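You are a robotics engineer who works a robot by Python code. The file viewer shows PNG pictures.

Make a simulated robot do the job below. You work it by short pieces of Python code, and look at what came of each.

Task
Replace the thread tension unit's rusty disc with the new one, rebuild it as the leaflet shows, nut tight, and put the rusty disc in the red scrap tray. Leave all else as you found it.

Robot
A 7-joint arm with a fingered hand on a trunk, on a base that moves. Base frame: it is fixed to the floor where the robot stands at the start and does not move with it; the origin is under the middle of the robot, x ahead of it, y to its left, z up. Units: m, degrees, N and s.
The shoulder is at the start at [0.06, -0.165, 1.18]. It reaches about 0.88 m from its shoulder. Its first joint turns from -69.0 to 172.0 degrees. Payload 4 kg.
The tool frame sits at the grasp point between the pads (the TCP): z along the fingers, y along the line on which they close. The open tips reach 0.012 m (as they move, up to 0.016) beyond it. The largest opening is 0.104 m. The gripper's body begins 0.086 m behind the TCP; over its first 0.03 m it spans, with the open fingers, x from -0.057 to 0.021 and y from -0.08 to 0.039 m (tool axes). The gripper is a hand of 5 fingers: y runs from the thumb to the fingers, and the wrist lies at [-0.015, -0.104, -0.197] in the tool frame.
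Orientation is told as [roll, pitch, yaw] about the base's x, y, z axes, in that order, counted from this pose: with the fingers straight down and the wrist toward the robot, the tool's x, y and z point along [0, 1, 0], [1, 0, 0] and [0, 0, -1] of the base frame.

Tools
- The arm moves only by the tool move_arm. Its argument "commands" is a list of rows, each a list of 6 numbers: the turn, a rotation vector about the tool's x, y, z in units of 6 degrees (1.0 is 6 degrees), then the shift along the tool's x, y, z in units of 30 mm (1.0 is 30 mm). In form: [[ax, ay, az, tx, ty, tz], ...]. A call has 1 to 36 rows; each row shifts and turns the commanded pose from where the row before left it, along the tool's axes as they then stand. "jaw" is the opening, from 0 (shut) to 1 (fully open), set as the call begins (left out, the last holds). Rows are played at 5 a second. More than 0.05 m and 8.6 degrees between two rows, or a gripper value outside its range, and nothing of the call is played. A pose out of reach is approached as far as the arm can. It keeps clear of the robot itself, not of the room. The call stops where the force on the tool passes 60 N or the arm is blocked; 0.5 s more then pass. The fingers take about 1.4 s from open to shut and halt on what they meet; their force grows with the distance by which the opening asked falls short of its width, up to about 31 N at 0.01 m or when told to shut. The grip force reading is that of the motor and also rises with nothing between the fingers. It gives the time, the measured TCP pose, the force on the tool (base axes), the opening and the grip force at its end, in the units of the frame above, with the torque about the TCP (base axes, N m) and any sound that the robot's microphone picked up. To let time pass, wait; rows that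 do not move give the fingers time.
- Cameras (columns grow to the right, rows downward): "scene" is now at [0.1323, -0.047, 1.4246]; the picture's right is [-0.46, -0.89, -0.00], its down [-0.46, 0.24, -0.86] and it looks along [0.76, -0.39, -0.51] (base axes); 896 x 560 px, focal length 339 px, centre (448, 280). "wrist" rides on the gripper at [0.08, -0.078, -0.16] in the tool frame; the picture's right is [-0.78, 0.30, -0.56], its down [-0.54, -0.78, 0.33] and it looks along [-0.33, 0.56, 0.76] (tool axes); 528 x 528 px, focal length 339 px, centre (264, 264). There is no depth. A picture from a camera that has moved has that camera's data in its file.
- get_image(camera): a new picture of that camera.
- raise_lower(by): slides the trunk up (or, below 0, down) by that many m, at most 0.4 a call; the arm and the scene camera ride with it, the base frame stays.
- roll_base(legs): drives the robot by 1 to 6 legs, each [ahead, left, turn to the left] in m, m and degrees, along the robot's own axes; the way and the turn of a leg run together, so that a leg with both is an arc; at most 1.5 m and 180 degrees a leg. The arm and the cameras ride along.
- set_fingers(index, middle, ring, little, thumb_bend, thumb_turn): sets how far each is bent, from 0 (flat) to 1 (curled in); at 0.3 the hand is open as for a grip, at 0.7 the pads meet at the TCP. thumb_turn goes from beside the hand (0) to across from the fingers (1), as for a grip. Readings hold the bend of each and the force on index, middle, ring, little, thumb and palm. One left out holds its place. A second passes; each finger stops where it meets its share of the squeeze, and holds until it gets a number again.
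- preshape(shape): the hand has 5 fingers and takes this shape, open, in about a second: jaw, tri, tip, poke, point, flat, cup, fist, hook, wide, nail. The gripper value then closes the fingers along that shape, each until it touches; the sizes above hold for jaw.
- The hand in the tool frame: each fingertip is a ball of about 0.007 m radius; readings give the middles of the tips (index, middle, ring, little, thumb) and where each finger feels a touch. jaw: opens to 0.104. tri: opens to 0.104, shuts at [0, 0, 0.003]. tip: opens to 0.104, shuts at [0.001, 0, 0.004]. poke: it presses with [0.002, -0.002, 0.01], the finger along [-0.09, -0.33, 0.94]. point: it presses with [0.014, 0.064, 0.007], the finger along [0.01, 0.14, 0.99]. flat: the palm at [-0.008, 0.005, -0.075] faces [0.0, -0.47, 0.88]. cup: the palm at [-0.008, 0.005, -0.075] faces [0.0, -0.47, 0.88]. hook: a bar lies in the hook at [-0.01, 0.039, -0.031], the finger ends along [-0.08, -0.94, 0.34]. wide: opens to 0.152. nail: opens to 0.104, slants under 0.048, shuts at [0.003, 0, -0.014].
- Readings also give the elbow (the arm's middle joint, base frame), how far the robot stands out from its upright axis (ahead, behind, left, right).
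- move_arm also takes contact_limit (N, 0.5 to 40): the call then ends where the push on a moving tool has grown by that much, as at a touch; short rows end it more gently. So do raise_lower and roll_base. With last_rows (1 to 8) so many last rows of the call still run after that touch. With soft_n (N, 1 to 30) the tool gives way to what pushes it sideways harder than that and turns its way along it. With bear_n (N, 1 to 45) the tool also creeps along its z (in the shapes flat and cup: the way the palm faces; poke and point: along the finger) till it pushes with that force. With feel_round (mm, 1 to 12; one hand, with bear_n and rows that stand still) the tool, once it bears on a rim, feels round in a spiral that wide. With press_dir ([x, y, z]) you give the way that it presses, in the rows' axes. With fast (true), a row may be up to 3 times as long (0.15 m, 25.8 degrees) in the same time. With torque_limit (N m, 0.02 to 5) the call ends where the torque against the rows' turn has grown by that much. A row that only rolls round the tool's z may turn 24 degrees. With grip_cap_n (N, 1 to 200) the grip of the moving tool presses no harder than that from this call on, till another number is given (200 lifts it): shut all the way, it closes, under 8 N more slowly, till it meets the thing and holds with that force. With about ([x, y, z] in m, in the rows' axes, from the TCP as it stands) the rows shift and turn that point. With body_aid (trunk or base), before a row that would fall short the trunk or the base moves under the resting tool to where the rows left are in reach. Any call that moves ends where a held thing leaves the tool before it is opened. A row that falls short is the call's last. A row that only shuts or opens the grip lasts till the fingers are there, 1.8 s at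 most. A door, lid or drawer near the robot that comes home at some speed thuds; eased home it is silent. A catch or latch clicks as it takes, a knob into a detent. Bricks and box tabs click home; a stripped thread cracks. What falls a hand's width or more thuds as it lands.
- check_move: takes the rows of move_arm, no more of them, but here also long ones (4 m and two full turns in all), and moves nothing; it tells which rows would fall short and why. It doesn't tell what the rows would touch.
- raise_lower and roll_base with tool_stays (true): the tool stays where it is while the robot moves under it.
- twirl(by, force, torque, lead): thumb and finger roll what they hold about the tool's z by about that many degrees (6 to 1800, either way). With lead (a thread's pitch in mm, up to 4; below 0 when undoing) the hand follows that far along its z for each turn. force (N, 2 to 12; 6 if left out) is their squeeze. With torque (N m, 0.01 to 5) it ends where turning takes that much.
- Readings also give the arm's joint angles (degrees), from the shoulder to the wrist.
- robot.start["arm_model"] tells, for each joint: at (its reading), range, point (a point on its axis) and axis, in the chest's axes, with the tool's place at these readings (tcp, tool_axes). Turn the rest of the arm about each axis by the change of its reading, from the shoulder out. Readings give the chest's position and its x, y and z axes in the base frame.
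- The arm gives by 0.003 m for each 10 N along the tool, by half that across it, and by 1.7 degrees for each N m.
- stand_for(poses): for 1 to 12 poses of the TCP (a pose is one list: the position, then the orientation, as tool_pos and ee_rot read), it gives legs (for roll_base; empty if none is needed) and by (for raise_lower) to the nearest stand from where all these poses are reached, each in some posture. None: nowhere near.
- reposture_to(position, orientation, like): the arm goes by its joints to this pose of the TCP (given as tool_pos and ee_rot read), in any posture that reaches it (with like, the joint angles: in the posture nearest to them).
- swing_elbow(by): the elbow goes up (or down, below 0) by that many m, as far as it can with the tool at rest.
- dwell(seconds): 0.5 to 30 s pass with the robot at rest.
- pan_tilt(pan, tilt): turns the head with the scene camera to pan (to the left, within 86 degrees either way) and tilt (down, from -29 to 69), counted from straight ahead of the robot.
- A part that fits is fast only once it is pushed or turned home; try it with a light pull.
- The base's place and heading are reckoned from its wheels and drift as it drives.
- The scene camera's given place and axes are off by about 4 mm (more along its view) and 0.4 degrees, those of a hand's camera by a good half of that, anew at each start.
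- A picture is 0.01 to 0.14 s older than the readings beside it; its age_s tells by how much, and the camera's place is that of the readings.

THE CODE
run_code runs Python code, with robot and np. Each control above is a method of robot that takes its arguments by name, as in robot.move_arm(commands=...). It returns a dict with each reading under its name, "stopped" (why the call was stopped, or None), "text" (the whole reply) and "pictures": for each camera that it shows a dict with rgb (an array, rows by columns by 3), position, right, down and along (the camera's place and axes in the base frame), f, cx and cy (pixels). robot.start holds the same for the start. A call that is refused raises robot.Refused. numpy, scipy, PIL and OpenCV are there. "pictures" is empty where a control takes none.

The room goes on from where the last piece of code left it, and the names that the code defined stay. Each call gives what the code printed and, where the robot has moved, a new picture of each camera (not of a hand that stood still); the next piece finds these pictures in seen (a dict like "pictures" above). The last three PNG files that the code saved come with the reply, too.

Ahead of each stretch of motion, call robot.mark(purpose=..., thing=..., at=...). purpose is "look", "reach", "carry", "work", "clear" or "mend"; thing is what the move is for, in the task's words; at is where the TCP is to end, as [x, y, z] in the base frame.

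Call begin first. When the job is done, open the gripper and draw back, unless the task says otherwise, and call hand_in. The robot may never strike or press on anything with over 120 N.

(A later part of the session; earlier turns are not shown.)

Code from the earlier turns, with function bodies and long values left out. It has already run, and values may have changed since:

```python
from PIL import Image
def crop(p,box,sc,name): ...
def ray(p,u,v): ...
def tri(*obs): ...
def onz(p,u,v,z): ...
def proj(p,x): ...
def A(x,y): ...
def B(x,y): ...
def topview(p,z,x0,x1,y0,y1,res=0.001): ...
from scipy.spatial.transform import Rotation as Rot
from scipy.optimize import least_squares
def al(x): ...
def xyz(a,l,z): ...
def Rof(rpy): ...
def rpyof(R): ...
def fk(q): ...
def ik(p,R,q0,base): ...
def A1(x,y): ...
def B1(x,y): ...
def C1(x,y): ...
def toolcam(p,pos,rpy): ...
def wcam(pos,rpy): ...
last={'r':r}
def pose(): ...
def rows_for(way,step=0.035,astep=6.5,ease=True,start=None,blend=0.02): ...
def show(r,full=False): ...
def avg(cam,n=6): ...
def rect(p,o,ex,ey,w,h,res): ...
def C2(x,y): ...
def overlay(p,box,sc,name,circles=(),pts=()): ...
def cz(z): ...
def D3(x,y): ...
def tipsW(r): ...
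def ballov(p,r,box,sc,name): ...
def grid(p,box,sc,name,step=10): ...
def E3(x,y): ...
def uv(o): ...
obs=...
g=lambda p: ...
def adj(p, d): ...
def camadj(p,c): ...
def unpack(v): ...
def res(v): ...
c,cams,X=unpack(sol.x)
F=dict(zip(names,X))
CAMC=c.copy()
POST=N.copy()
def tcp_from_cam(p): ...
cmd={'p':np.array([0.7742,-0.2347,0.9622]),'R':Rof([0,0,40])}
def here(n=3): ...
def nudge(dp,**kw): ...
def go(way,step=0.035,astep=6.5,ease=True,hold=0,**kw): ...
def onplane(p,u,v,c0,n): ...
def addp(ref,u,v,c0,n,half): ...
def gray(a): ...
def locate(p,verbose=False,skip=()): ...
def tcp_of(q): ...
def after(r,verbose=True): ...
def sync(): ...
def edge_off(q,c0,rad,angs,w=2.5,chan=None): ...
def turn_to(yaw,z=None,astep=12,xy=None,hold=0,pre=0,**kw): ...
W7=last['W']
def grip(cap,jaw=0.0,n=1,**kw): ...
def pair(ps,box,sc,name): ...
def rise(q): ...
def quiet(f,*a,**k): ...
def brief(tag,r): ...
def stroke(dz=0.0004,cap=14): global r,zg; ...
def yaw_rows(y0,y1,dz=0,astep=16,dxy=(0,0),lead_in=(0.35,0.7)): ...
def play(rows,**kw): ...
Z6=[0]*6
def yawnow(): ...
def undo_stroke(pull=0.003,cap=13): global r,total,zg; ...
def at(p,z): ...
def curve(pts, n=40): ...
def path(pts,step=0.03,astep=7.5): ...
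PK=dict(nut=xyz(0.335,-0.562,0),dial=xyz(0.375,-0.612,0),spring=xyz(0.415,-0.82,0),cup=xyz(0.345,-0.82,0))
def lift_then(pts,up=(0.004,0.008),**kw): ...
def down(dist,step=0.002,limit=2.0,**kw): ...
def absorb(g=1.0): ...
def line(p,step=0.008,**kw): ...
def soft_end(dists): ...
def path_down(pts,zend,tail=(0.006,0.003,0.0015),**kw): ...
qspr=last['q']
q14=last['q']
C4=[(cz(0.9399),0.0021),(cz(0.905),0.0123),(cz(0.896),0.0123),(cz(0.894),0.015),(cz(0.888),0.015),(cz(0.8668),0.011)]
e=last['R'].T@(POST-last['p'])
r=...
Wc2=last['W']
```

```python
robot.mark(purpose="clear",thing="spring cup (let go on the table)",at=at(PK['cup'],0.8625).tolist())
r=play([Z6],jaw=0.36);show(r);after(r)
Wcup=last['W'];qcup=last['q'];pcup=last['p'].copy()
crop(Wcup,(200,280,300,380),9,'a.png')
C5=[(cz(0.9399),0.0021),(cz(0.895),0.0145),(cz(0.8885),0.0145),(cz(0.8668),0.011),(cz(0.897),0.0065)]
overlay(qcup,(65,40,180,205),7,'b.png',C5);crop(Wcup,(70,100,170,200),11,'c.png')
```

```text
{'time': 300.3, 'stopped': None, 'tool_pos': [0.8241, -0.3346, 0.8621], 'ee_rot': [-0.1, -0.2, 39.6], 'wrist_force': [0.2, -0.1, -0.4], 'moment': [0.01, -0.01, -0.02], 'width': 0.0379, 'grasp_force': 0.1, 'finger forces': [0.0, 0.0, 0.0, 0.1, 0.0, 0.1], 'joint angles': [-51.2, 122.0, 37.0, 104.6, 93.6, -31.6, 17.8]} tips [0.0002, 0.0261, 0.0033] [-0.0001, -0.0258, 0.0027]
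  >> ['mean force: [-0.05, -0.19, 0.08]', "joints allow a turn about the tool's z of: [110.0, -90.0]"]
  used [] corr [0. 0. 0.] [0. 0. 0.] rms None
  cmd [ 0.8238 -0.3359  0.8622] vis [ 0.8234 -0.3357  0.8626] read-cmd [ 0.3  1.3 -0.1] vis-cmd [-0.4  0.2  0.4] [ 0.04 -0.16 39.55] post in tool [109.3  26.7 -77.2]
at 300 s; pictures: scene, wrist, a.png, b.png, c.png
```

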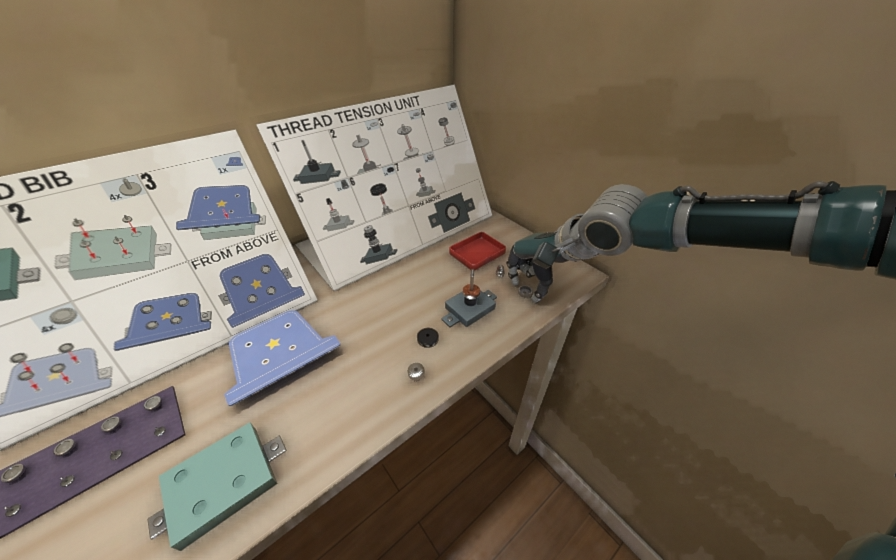

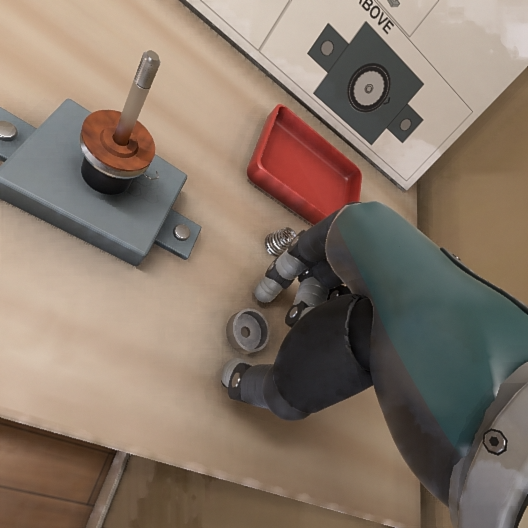

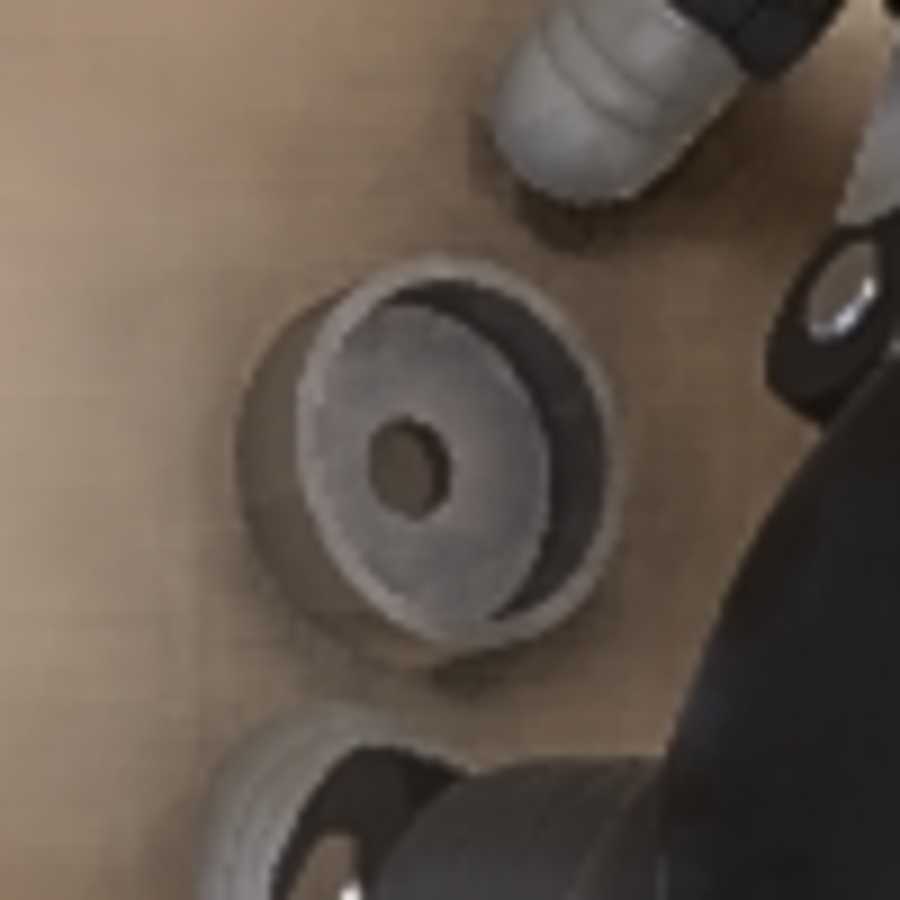

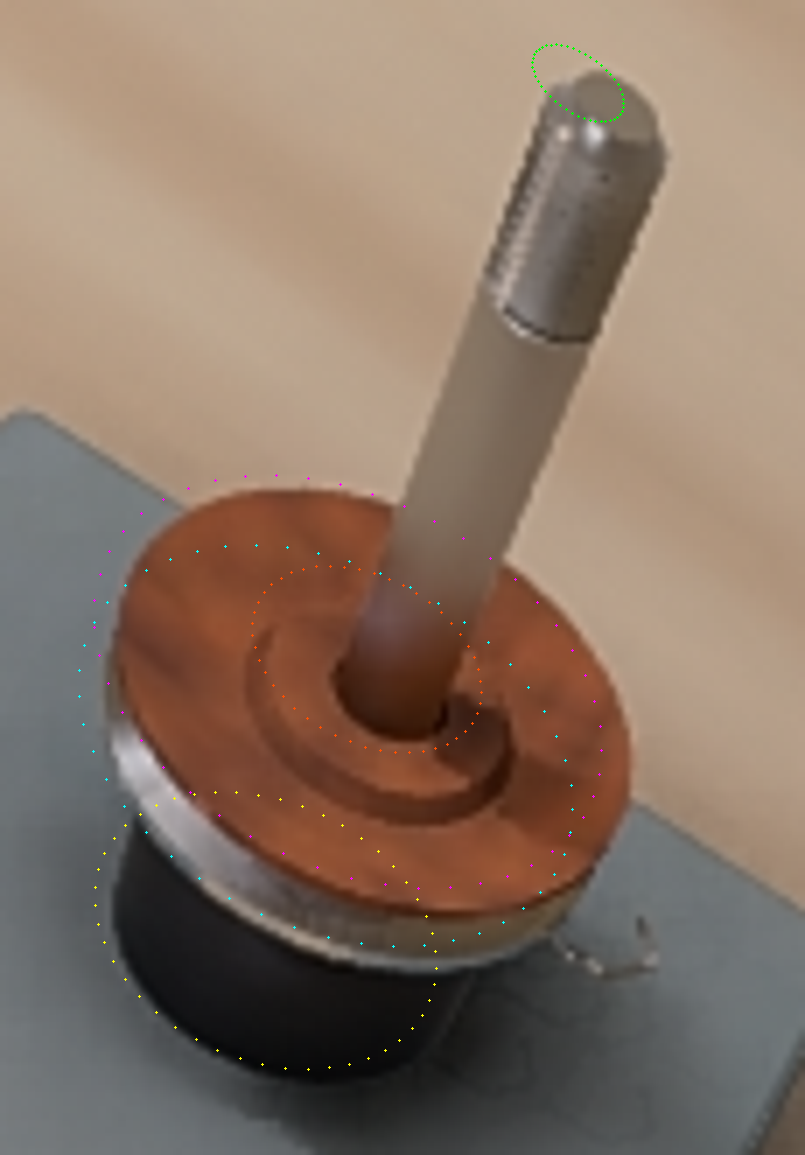

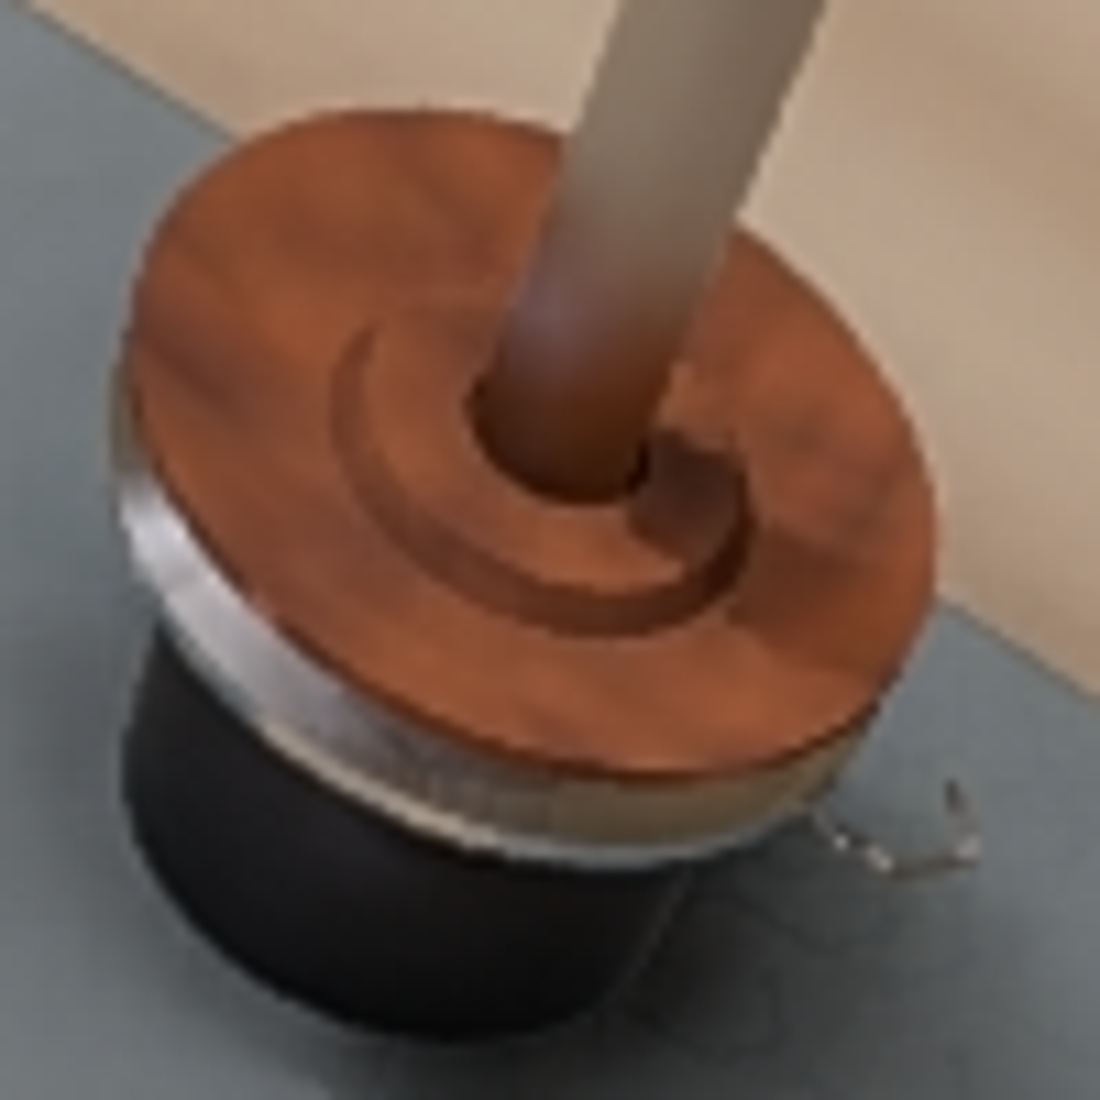

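```python
def fitpts(p,pts,sr=0.12,st=0.001):
    p0=camadj(p,CAMC)
    f=lambda d:np.concatenate([d[:3]/sr,d[3:]/st]+[(proj(adj(p0,d),x)-u)/0.4 for x,u in pts])
    d=least_squares(f,np.zeros(6),x_scale=[0.1]*3+[0.001]*3).x;print('fit',d[:3].round(2),(d[3:]*1000).round(1),(f(d)[6:]*0.4).round(1));return adj(p0,d)
qk=fitpts(Wcup,[(POST,(65+614/7,40+108/7)),(F['cBL'],(65+24/7,40+408/7)),(F['scrR'],(181.7,231.8)),(F['cBR'],(187.3,175.3))])
overlay(qk,(70,100,170,200),11,'a.png',[(cz(0.895),0.0145),(cz(0.8885),0.0145),(cz(0.8668),0.011),(cz(0.8955),0.0065)])
Image.fromarray(np.hstack([topview(camadj(W7,CAMC),0.865,0.86,1.04,-0.33,-0.15,0.0003),topview(qk,0.865,0.86,1.04,-0.33,-0.15,0.0003)])).save('b.png')
print('peg',tri((qspr,295+662/9,375+368/9),(cams[1],*obs['peg'][1]),(cams[3],*obs['peg'][3]),(cams[2],*obs['peg'][2])))
for u in [(418,205),(419,480),(417,525)]: print('table right edge',al(onz(qk,*u,0.8503)))
crop(W7,(150,110,350,250),6,'c.png')
```

```text
fit [ 0.25 -0.15  0.02] [-1.7  0.3  0.2] [-0.7  0.7  0.  -1.4  0.7  0.3  0.3  0.1]
peg (array([ 0.9205, -0.3655,  0.8717]), [0.0007, 0.0003, 0.0001, 0.0004])
table right edge [ 0.5702 -0.9883  0.8503]
table right edge [ 0.2988 -0.9798  0.8503]
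table right edge [ 0.2727 -0.9767  0.8503]
at 300 s; pictures: a.png, b.png, c.png
```

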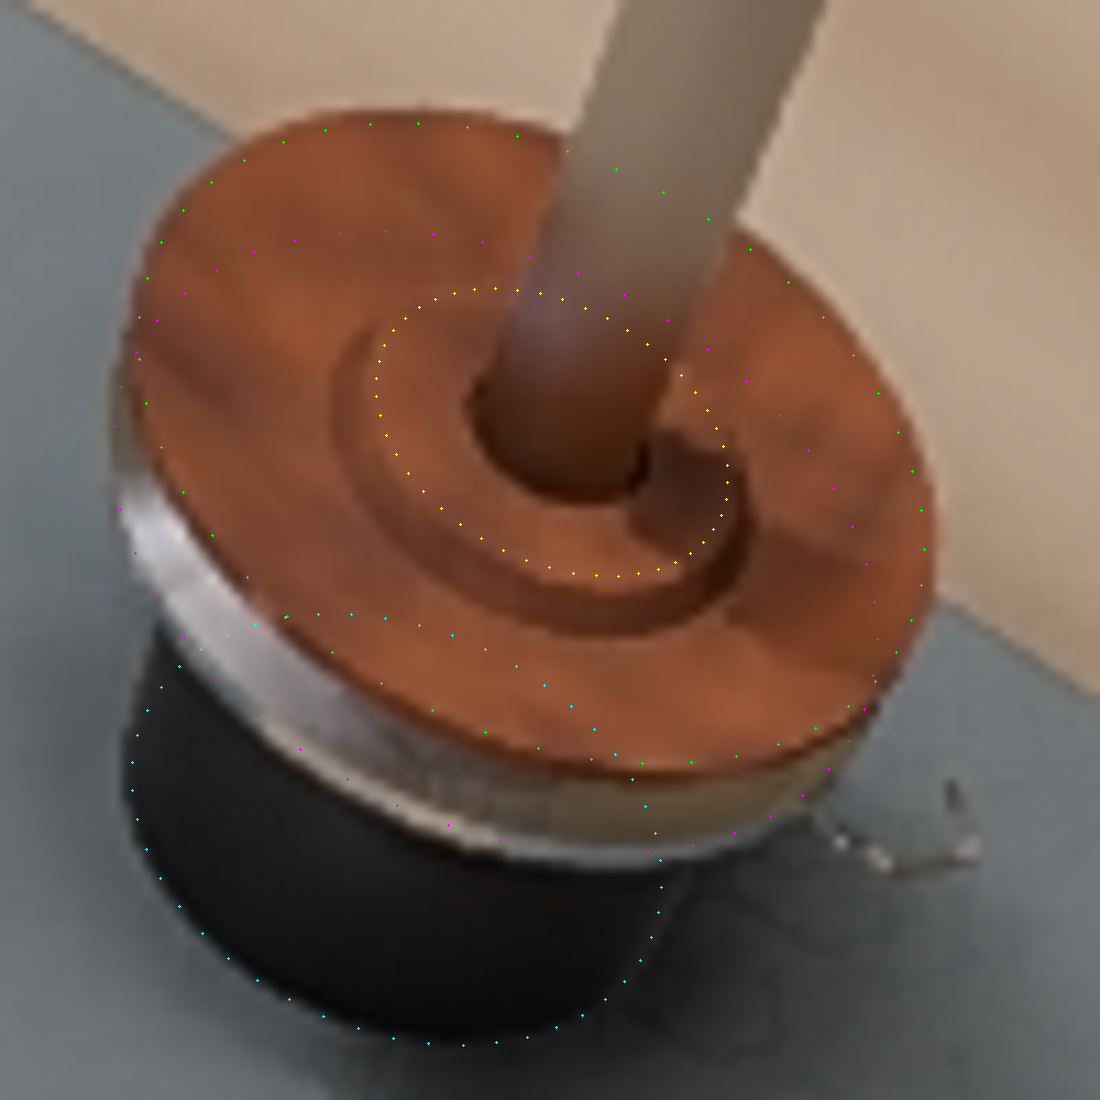

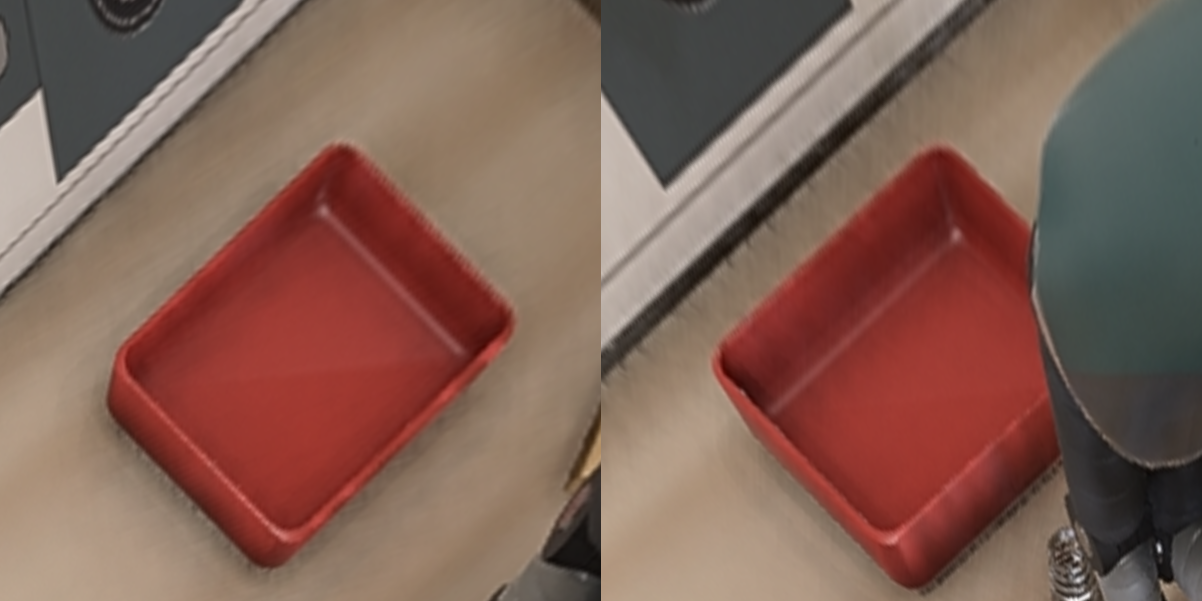

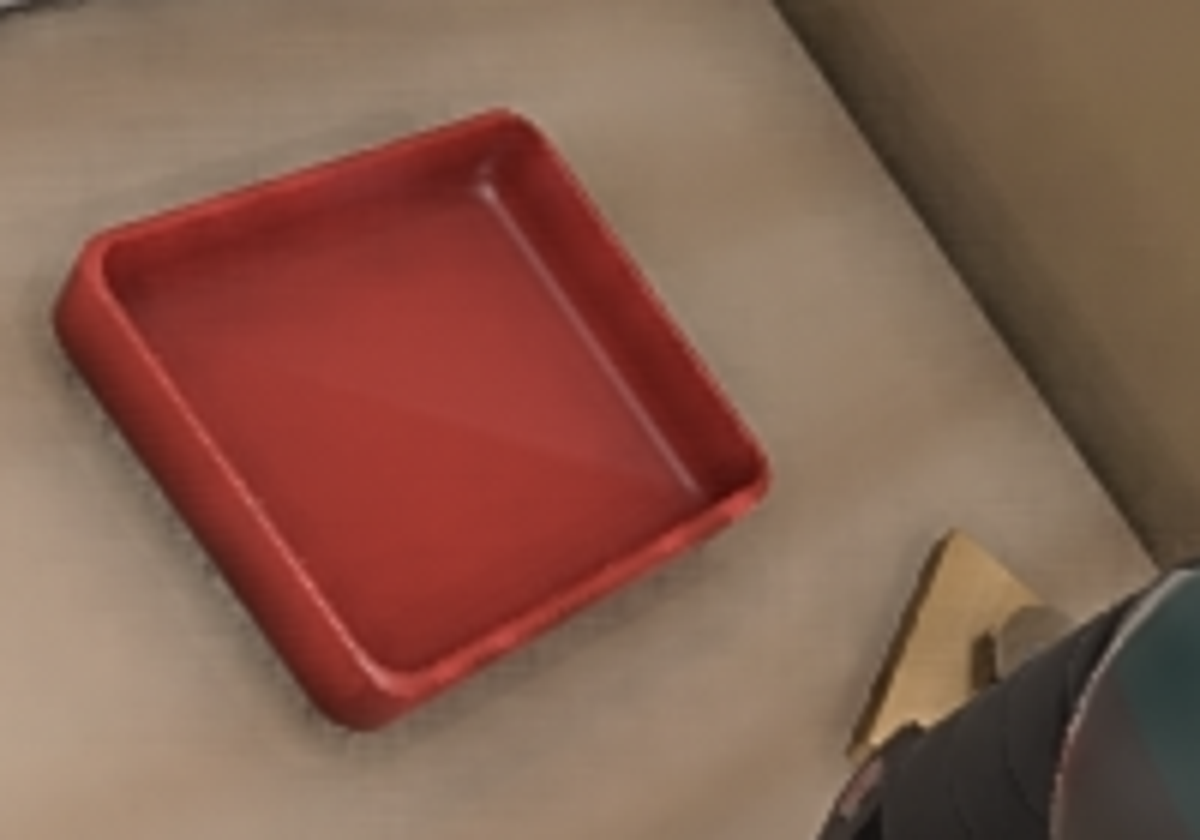

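```python
TRAY=np.array([0.9374,-0.2442,0.853]);PEG=np.array([0.9205,-0.3655,0.8717])
print(r['elbow'],al(np.array(r['elbow'])),r['stands out'])
def Rt(yaw,tilt=0): return Rof([0,0,yaw])@Rot.from_rotvec([0,np.radians(tilt),0]).as_matrix()
base=(0.2162,-0.2549,15.2,1.07);qn=np.array(r['joint angles'])
for nm,p,R in [('rusty',at(POST,0.8985),Rt(40,12)),('tray',at(TRAY,0.866),Rt(25,6)),('tray',at(TRAY,0.866),Rt(15,0)),('peg',at(PEG,0.875),Rt(40)),('peg',at(PEG,0.875),Rt(30)),('peg',at(PEG,0.875),Rt(30,-6))]:
    q,e,elb=ik(p,R,qn,base);print(nm,q.round(0),round(e,4),'elbow',al(elb),'wrist',al(p+R@np.array([-0.015,-0.104,-0.197])))
    print('   ',robot.check_move(commands=rows_for([(at(cmd['p'],0.97),None),(at(p,0.97),R),(p,R)],start=(cmd['p'],cmd['R'])))['text'].split('\n')[0])
```

```text
[0.5432, -0.6257, 1.1777] [-0.0583 -0.8265  1.1777] [0.618, 0.24, 0.24, 0.53]
rusty [-52. 128.  43. 109. 103. -31.  27.] 0.0 elbow [-0.0237 -0.8166  1.1964] wrist [ 0.2732 -0.7597  1.0881]
    every row is in reach
tray [-66. 144.  45.  75. 109. -31.  25.] 0.0 elbow [ 0.0826 -0.7951  1.1744] wrist [ 0.3803 -0.8333  1.0604]
    every row is in reach
tray [-65. 147.  46.  79.  88. -38.  51.] 0.0 elbow [ 0.0942 -0.7868  1.1811] wrist [ 0.3926 -0.7965  1.063 ]
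    every row is in reach
peg [-66. 126.  52.  78. 115. -39. -11.] 0.0 elbow [-0.0128 -0.8307  1.1477] wrist [ 0.2875 -0.9152  1.072 ]
    every row is in reach
peg [-61. 128.  44.  82. 106. -35.   8.] 0.0 elbow [-0.0103 -0.8253  1.1666] wrist [ 0.2881 -0.8969  1.072 ]
    every row is in reach
peg [-58. 131.  39.  85.  97. -33.  17.] 0.0 elbow [-0.0024 -0.8188  1.1829] wrist [ 0.2935 -0.8769  1.0725]
    every row is in reach
at 300 s; pictures: scene, wrist
```

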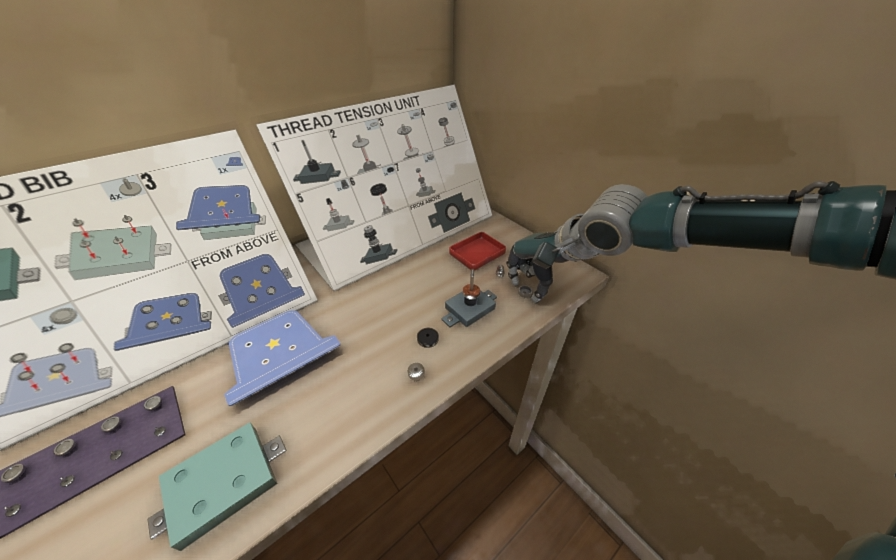

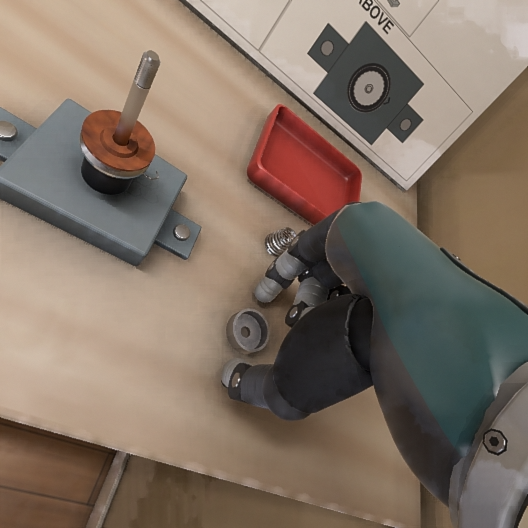

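```python
def yt(R):
    y=np.degrees(np.arctan2(R[1,1],R[0,1]));return y,np.degrees(np.arcsin(R[2,0]))
def curve(pts):
    P=np.array([np.r_[p] for p in pts],float)
    for _ in range(3):
        Q=[P[0]]
        for i in range(len(P)-1):
            if i>0: Q.append(0.75*P[i]+0.25*P[i+1])
            if i<len(P)-2: Q.append(0.25*P[i]+0.75*P[i+1])
        Q.append(P[-1]);P=np.array(Q)
    return [(p[:3],Rt(p[3],p[4])) for p in P[1:]]
def vrow(R,dz): return [0,0,0]+[float(x) for x in R.T@np.array([0,0,dz])/0.03]
def route(pts,up=(),tail=(),step=0.03,astep=7.5):
    R=cmd['R'];rows=[vrow(R,u) for u in up];p0=cmd['p']+[0,0,sum(up)]
    P=[np.r_[p0,yt(R)]]+[np.r_[p[0],p[1],(p[2] if len(p)>2 else 0)] for p in pts];P[-1][2]+=sum(tail)
    rows+=rows_for(curve(P),step,astep,True,start=(p0,R))
    return rows+[vrow(Rt(*P[-1][3:]),-t) for t in tail]
print(yt(Rt(40,12)),yt(cmd['R']))
PINCH=np.array([0.0003,-0.0004,0.0035])
def tcp_for(c,R): return np.array(c)-R@PINCH
Rr=Rt(40,12);gr=tcp_for(at(POST,0.8950),Rr);print(gr)
robot.mark(purpose="reach",thing="rusty disc",at=gr.tolist())
r=play(route([(at(PK['cup'],0.972),40,2),(at(gr,0.98),40,12),(at(gr,0.922),40,12)],up=(0.006,0.014)),jaw=0.42);show(r);after(r)
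C5=[(cz(0.9399),0.0021),(cz(0.895),0.015),(cz(0.889),0.015),(cz(0.8668),0.011)]
overlay(last['q'],(185,270,305,380),9,'a.png',C5)
```

```text
(np.float64(40.0), np.float64(12.0)) (np.float64(40.00000000000002), np.float64(0.0))
[ 0.7752 -0.2351  0.8984]
{'time': 302.9, 'stopped': None, 'tool_pos': [0.7758, -0.2368, 0.9192], 'ee_rot': [11.9, -0.2, 40.1], 'wrist_force': [-0.9, -0.2, -0.6], 'moment': [-0.02, 0.02, 0.03], 'width': 0.0427, 'grasp_force': 0.1, 'finger forces': [0.0, 0.0, 0.0, 0.0, 0.1, 0.0], 'joint angles': [-49.0, 129.0, 43.1, 108.7, 105.3, -32.5, 26.2]} tips [-0.0002, 0.0291, 0.0039] [0.0, -0.0299, 0.0039]
  >> ["joints allow a turn about the tool's z of: [90.0, -80.0]"]
  used [0, 1, 2, 3, 4, 5, 6, 7, 9, 10, 11, 12, 13, 14, 18] corr [ 0.14  0.06 -0.1 ] [0.5 0.3 0.6] rms 0.33917412747245335
  cmd [ 0.7752 -0.2351  0.922 ] vis [ 0.7743 -0.236   0.9199] read-cmd [ 0.6 -1.7 -2.8] vis-cmd [-0.9 -0.9 -2.1] [11.97 -0.09 40.  ] post in tool [  5.3   0.9 -19.4]
at 303 s; pictures: scene, wrist, a.png
```

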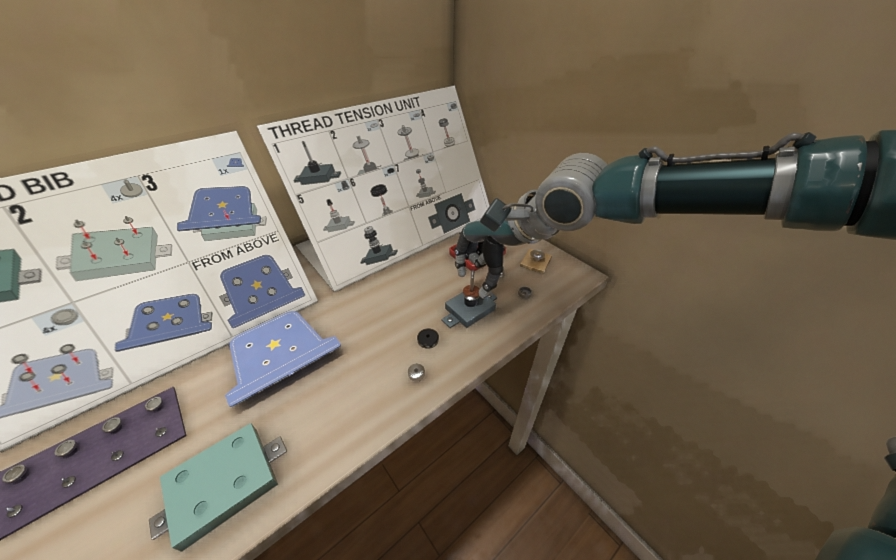

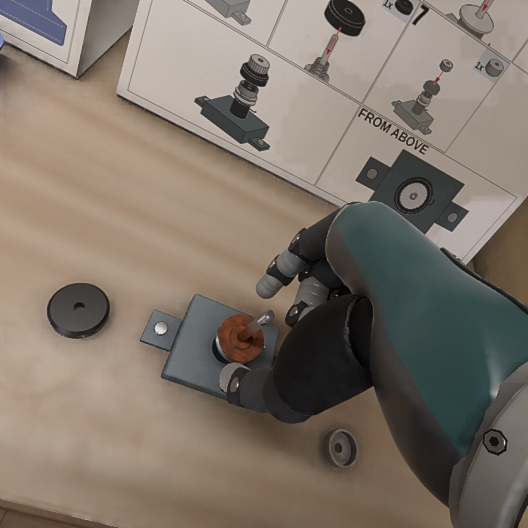

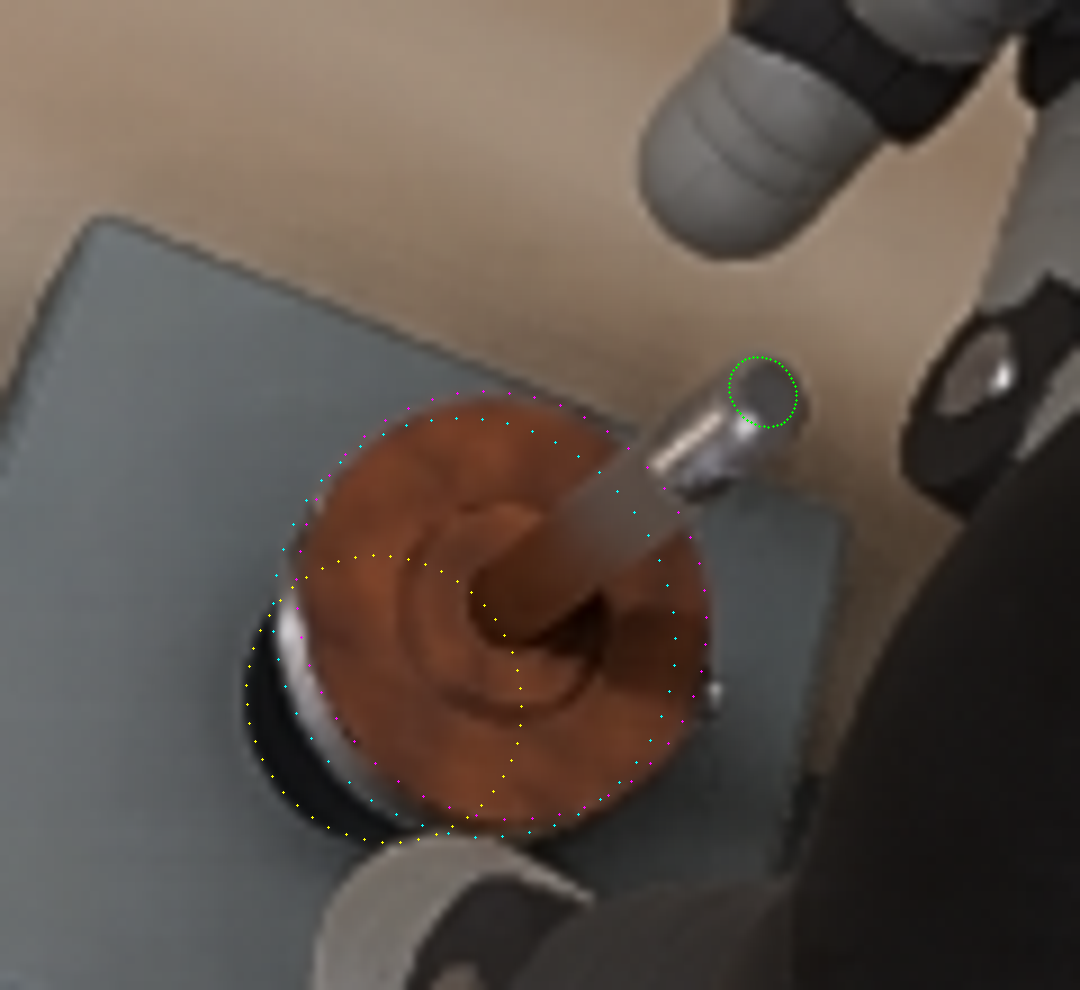

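```python
cmd['p']=np.array([0.7747,-0.2361,0.9198])
r=line(gr,step=0.008,jaw=0.38)
print(tcp_from_cam(last['W'])[0])
overlay(last['q'],(195,270,315,380),9,'a.png',C5)
```

```text
{'time': 303.9, 'stopped': None, 'tool_pos': [0.7776, -0.2347, 0.9003], 'ee_rot': [11.9, -0.3, 40.0], 'wrist_force': [0.0, 0.6, 0.7], 'moment': [-0.02, 0.02, 0.03], 'width': 0.0396, 'grasp_force': 0.0, 'finger forces': [0.1, 0.0, 0.0, 0.1, 0.0, 0.0], 'joint angles': [-51.0, 129.8, 41.8, 108.5, 103.2, -29.7, 27.3]} tips [0.0003, 0.026, 0.0042] [-0.0003, -0.0282, 0.0032]
  >> ["joints allow a turn about the tool's z of: [90.0, -70.0]"]
  used [1, 2, 3, 4, 5, 6, 7, 9, 10, 11, 12, 13, 18] corr [0.06 0.08 0.02] [-0.1  0.4 -0.3] rms 0.12922144083220452
  cmd [ 0.7752 -0.2351  0.8984] vis [ 0.7764 -0.2352  0.9006] read-cmd [2.4 0.4 1.9] vis-cmd [ 1.2 -0.1  2.3] [11.97 -0.   39.99] post in tool [ 10.   -1.3 -38.1]
[ 0.7768 -0.2357  0.9011]
at 304 s; pictures: scene, wrist, a.png
```

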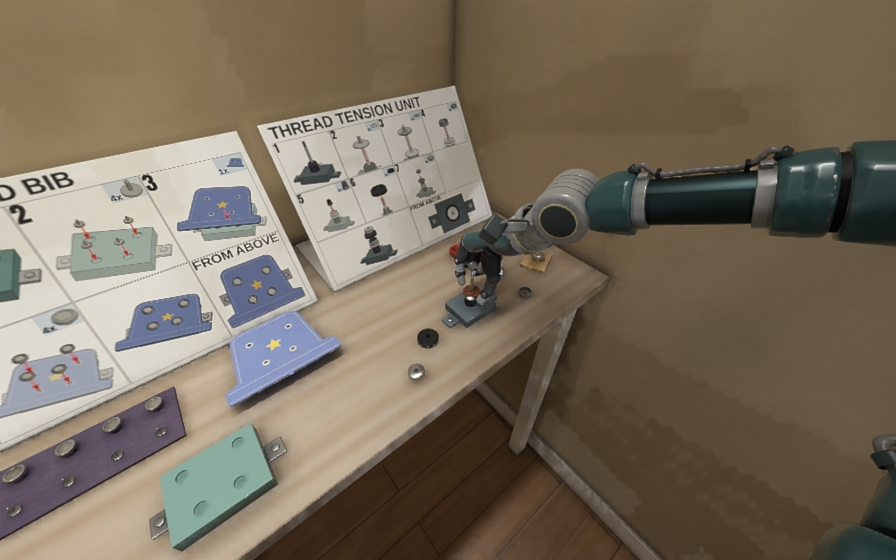

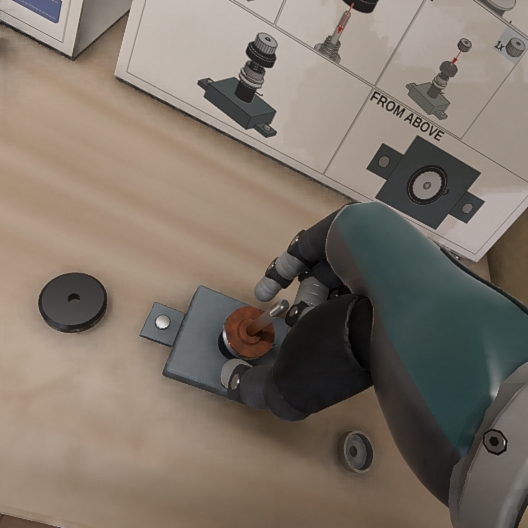

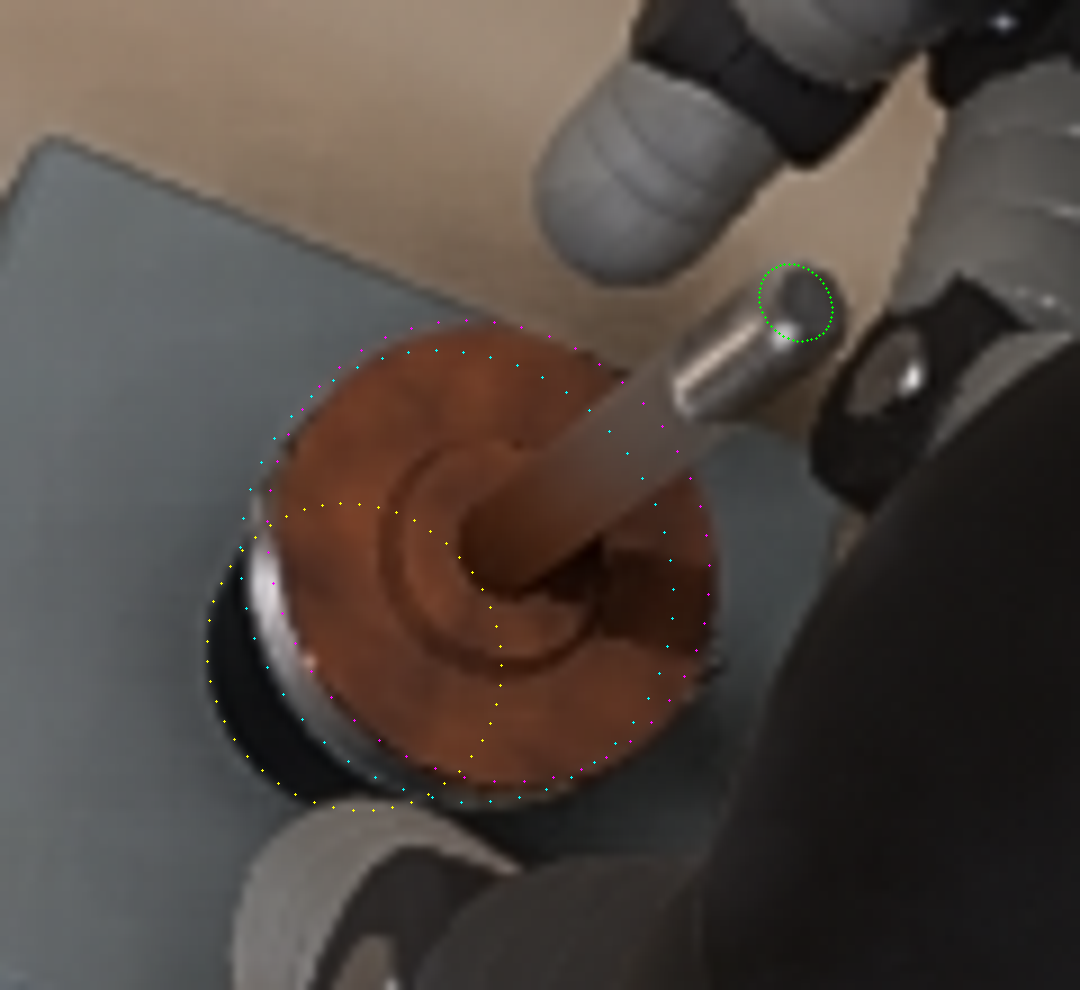

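```python
cmd['p']=np.array([0.7765,-0.2353,0.9006])
r=line(gr+[0,0,0.0002],step=0.0012,jaw=0.34)
print(tcp_from_cam(last['W'])[0])
if abs(last['p'][2]-gr[2])<0.0011:
    robot.mark(purpose="carry",thing="rusty disc (lift off the post)",at=at(gr,0.962).tolist())
    r=play([Z6],jaw=0.0,grip_cap_n=4);show(r);after(r)
Wr0=last['W']
overlay(last['q'],(195,270,315,380),9,'a.png',C5)
```

```text
{'time': 305.0, 'stopped': None, 'tool_pos': [0.7736, -0.2352, 0.8984], 'ee_rot': [11.9, -0.3, 40.0], 'wrist_force': [-0.2, -0.2, -0.7], 'moment': [0.03, 0.02, -0.01], 'width': 0.0357, 'grasp_force': 0.2, 'finger forces': [0.0, 0.1, 0.0, 0.1, 0.0, 0.0], 'joint angles': [-50.9, 129.9, 41.4, 109.0, 102.3, -29.2, 28.3]} tips [0.0009, 0.0255, 0.0036] [-0.0007, -0.0261, 0.0032]
  >> ["joints allow a turn about the tool's z of: [90.0, -70.0]"]
  used [1, 2, 3, 4, 5, 6, 7, 9, 10, 11, 12, 13, 18] corr [0.01 0.1  0.06] [-0.  -0.9  0.3] rms 0.12599635516212646
  cmd [ 0.7752 -0.2351  0.8986] vis [ 0.7743 -0.234   0.8981] read-cmd [-1.6 -0.1 -0.2] vis-cmd [-0.9  1.1 -0.4] [11.93 -0.15 40.02] post in tool [  8.3  -0.3 -41. ]
[ 0.7747 -0.2332  0.8979]
{'time': 306.3, 'stopped': None, 'tool_pos': [0.7732, -0.2354, 0.8982], 'ee_rot': [11.9, -0.3, 40.0], 'wrist_force': [-0.5, -1.7, 0.2], 'moment': [0.01, -0.04, -0.02], 'width': 0.025, 'grasp_force': 4.0, 'finger forces': [2.8, 0.0, 0.0, 0.1, 4.3, 0.0], 'joint angles': [-50.9, 129.9, 41.4, 109.1, 102.3, -29.2, 28.4]} tips [0.0011, 0.0185, 0.0026] [-0.0002, -0.0202, 0.0032]
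  >> ['mean force: [-0.82, 0.09, 0.05]', 'touch: [[0.0, 0.014, 0.0033], -, -, -, [-0.0004, -0.0139, 0.0025]]', "joints allow a turn about the tool's z of: [90.0, -70.0]"]
  used [0, 1, 2, 3, 4, 5, 6, 7, 9, 10, 11, 12, 13, 18] corr [-0.01  0.11  0.04] [-0.4 -0.7  0.2] rms 0.3766110975479752
  cmd [ 0.7752 -0.2351  0.8986] vis [ 0.7736 -0.2342  0.8979] read-cmd [-2.  -0.3 -0.4] vis-cmd [-1.6  0.9 -0.7] [11.93 -0.11 39.98] post in tool [  8.    0.3 -41.3]
at 306 s; pictures: scene, wrist, a.png
```

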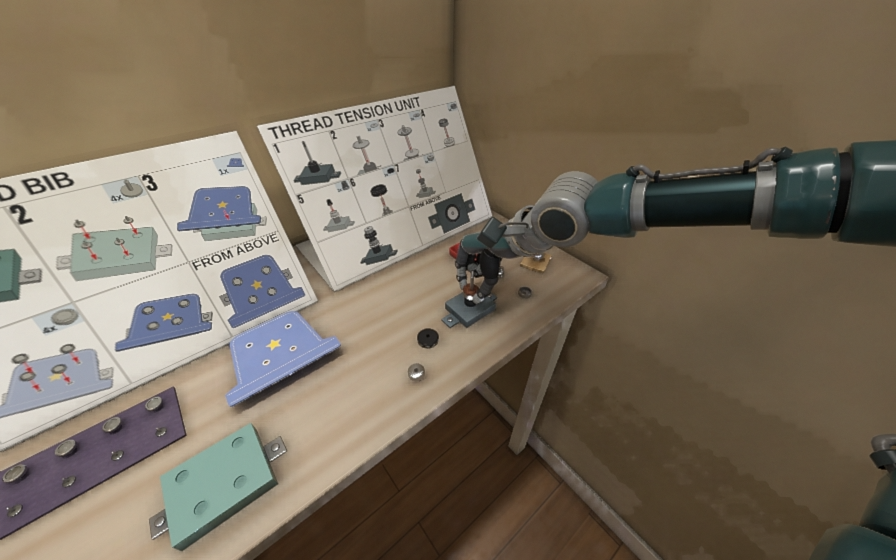

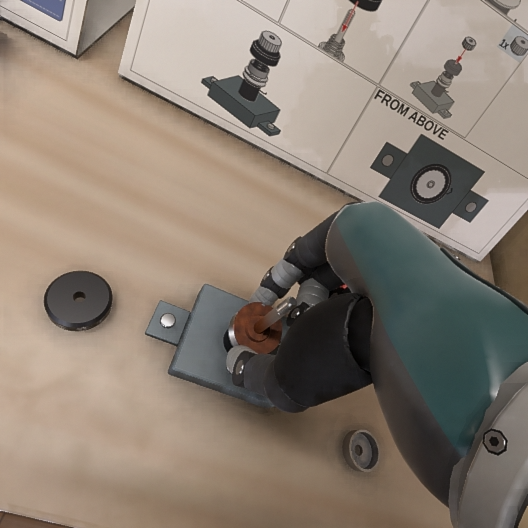

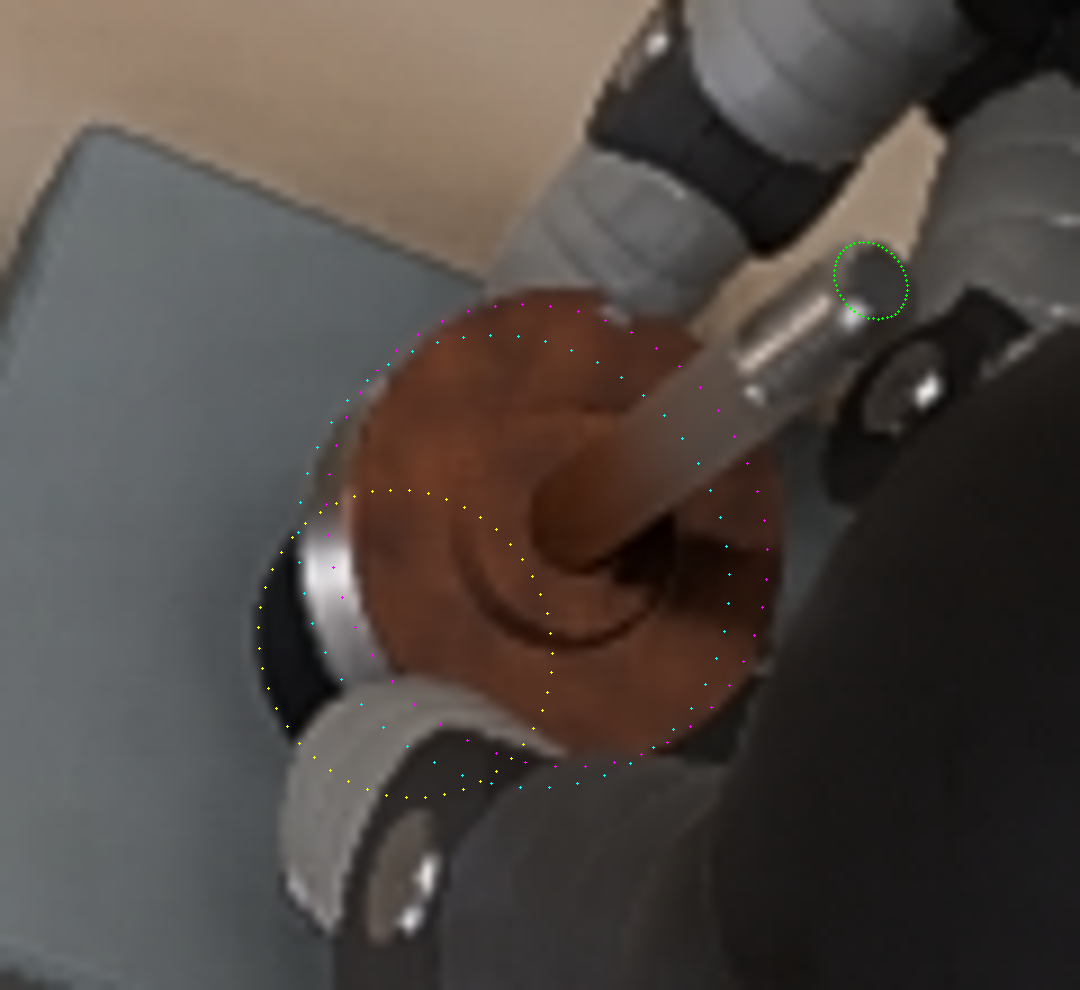

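```python
cmd['p']=cmd['p']+[-0.0006,0.0003,0]
r=line(at(gr,0.960),step=0.006,contact_limit=4)
Wr1=last['W']
overlay(last['q'],(170,280,300,390),8,'a.png',[(cz(0.9399),0.0021),(cz(0.889),0.015),(cz(0.8668),0.011)])
```

```text
{'time': 309.2, 'stopped': 'stopped in row 11: the held thing left the tool; the commanded pose is now the measured one', 'tool_pos': [0.7755, -0.2334, 0.9501], 'ee_rot': [11.9, -0.3, 40.0], 'wrist_force': [0.0, -0.8, 0.0], 'moment': [0.03, 0.01, 0.0], 'width': 0.0089, 'grasp_force': 0.1, 'finger forces': [0.1, 0.0, 0.0, 0.0, 0.1, 0.0], 'joint angles': [-46.4, 128.9, 44.9, 107.9, 108.9, -36.1, 24.6]} tips [0.0013, 0.0122, 0.0036] [0.0, -0.0111, 0.003]
  >> ["joints allow a turn about the tool's z of: [90.0, -90.0]", 'stopped in row 11: the held thing left the tool; the commanded pose is now the measured one']
  used [0, 1, 2, 3, 4, 5, 6, 7, 8, 9, 10, 11, 12, 13, 14, 15, 16, 18] corr [0.07 0.11 0.01] [-0.5 -0.3  0.1] rms 0.2635416202843725
  cmd [ 0.7752 -0.2351  0.96  ] vis [ 0.7743 -0.2345  0.9492] read-cmd [ 0.3  1.7 -9.9] vis-cmd [ -0.9   0.6 -10.8] [11.9  -0.15 39.95] post in tool [-1.9 -0.1  9.1]
at 309 s; pictures: scene, wrist, a.png
```

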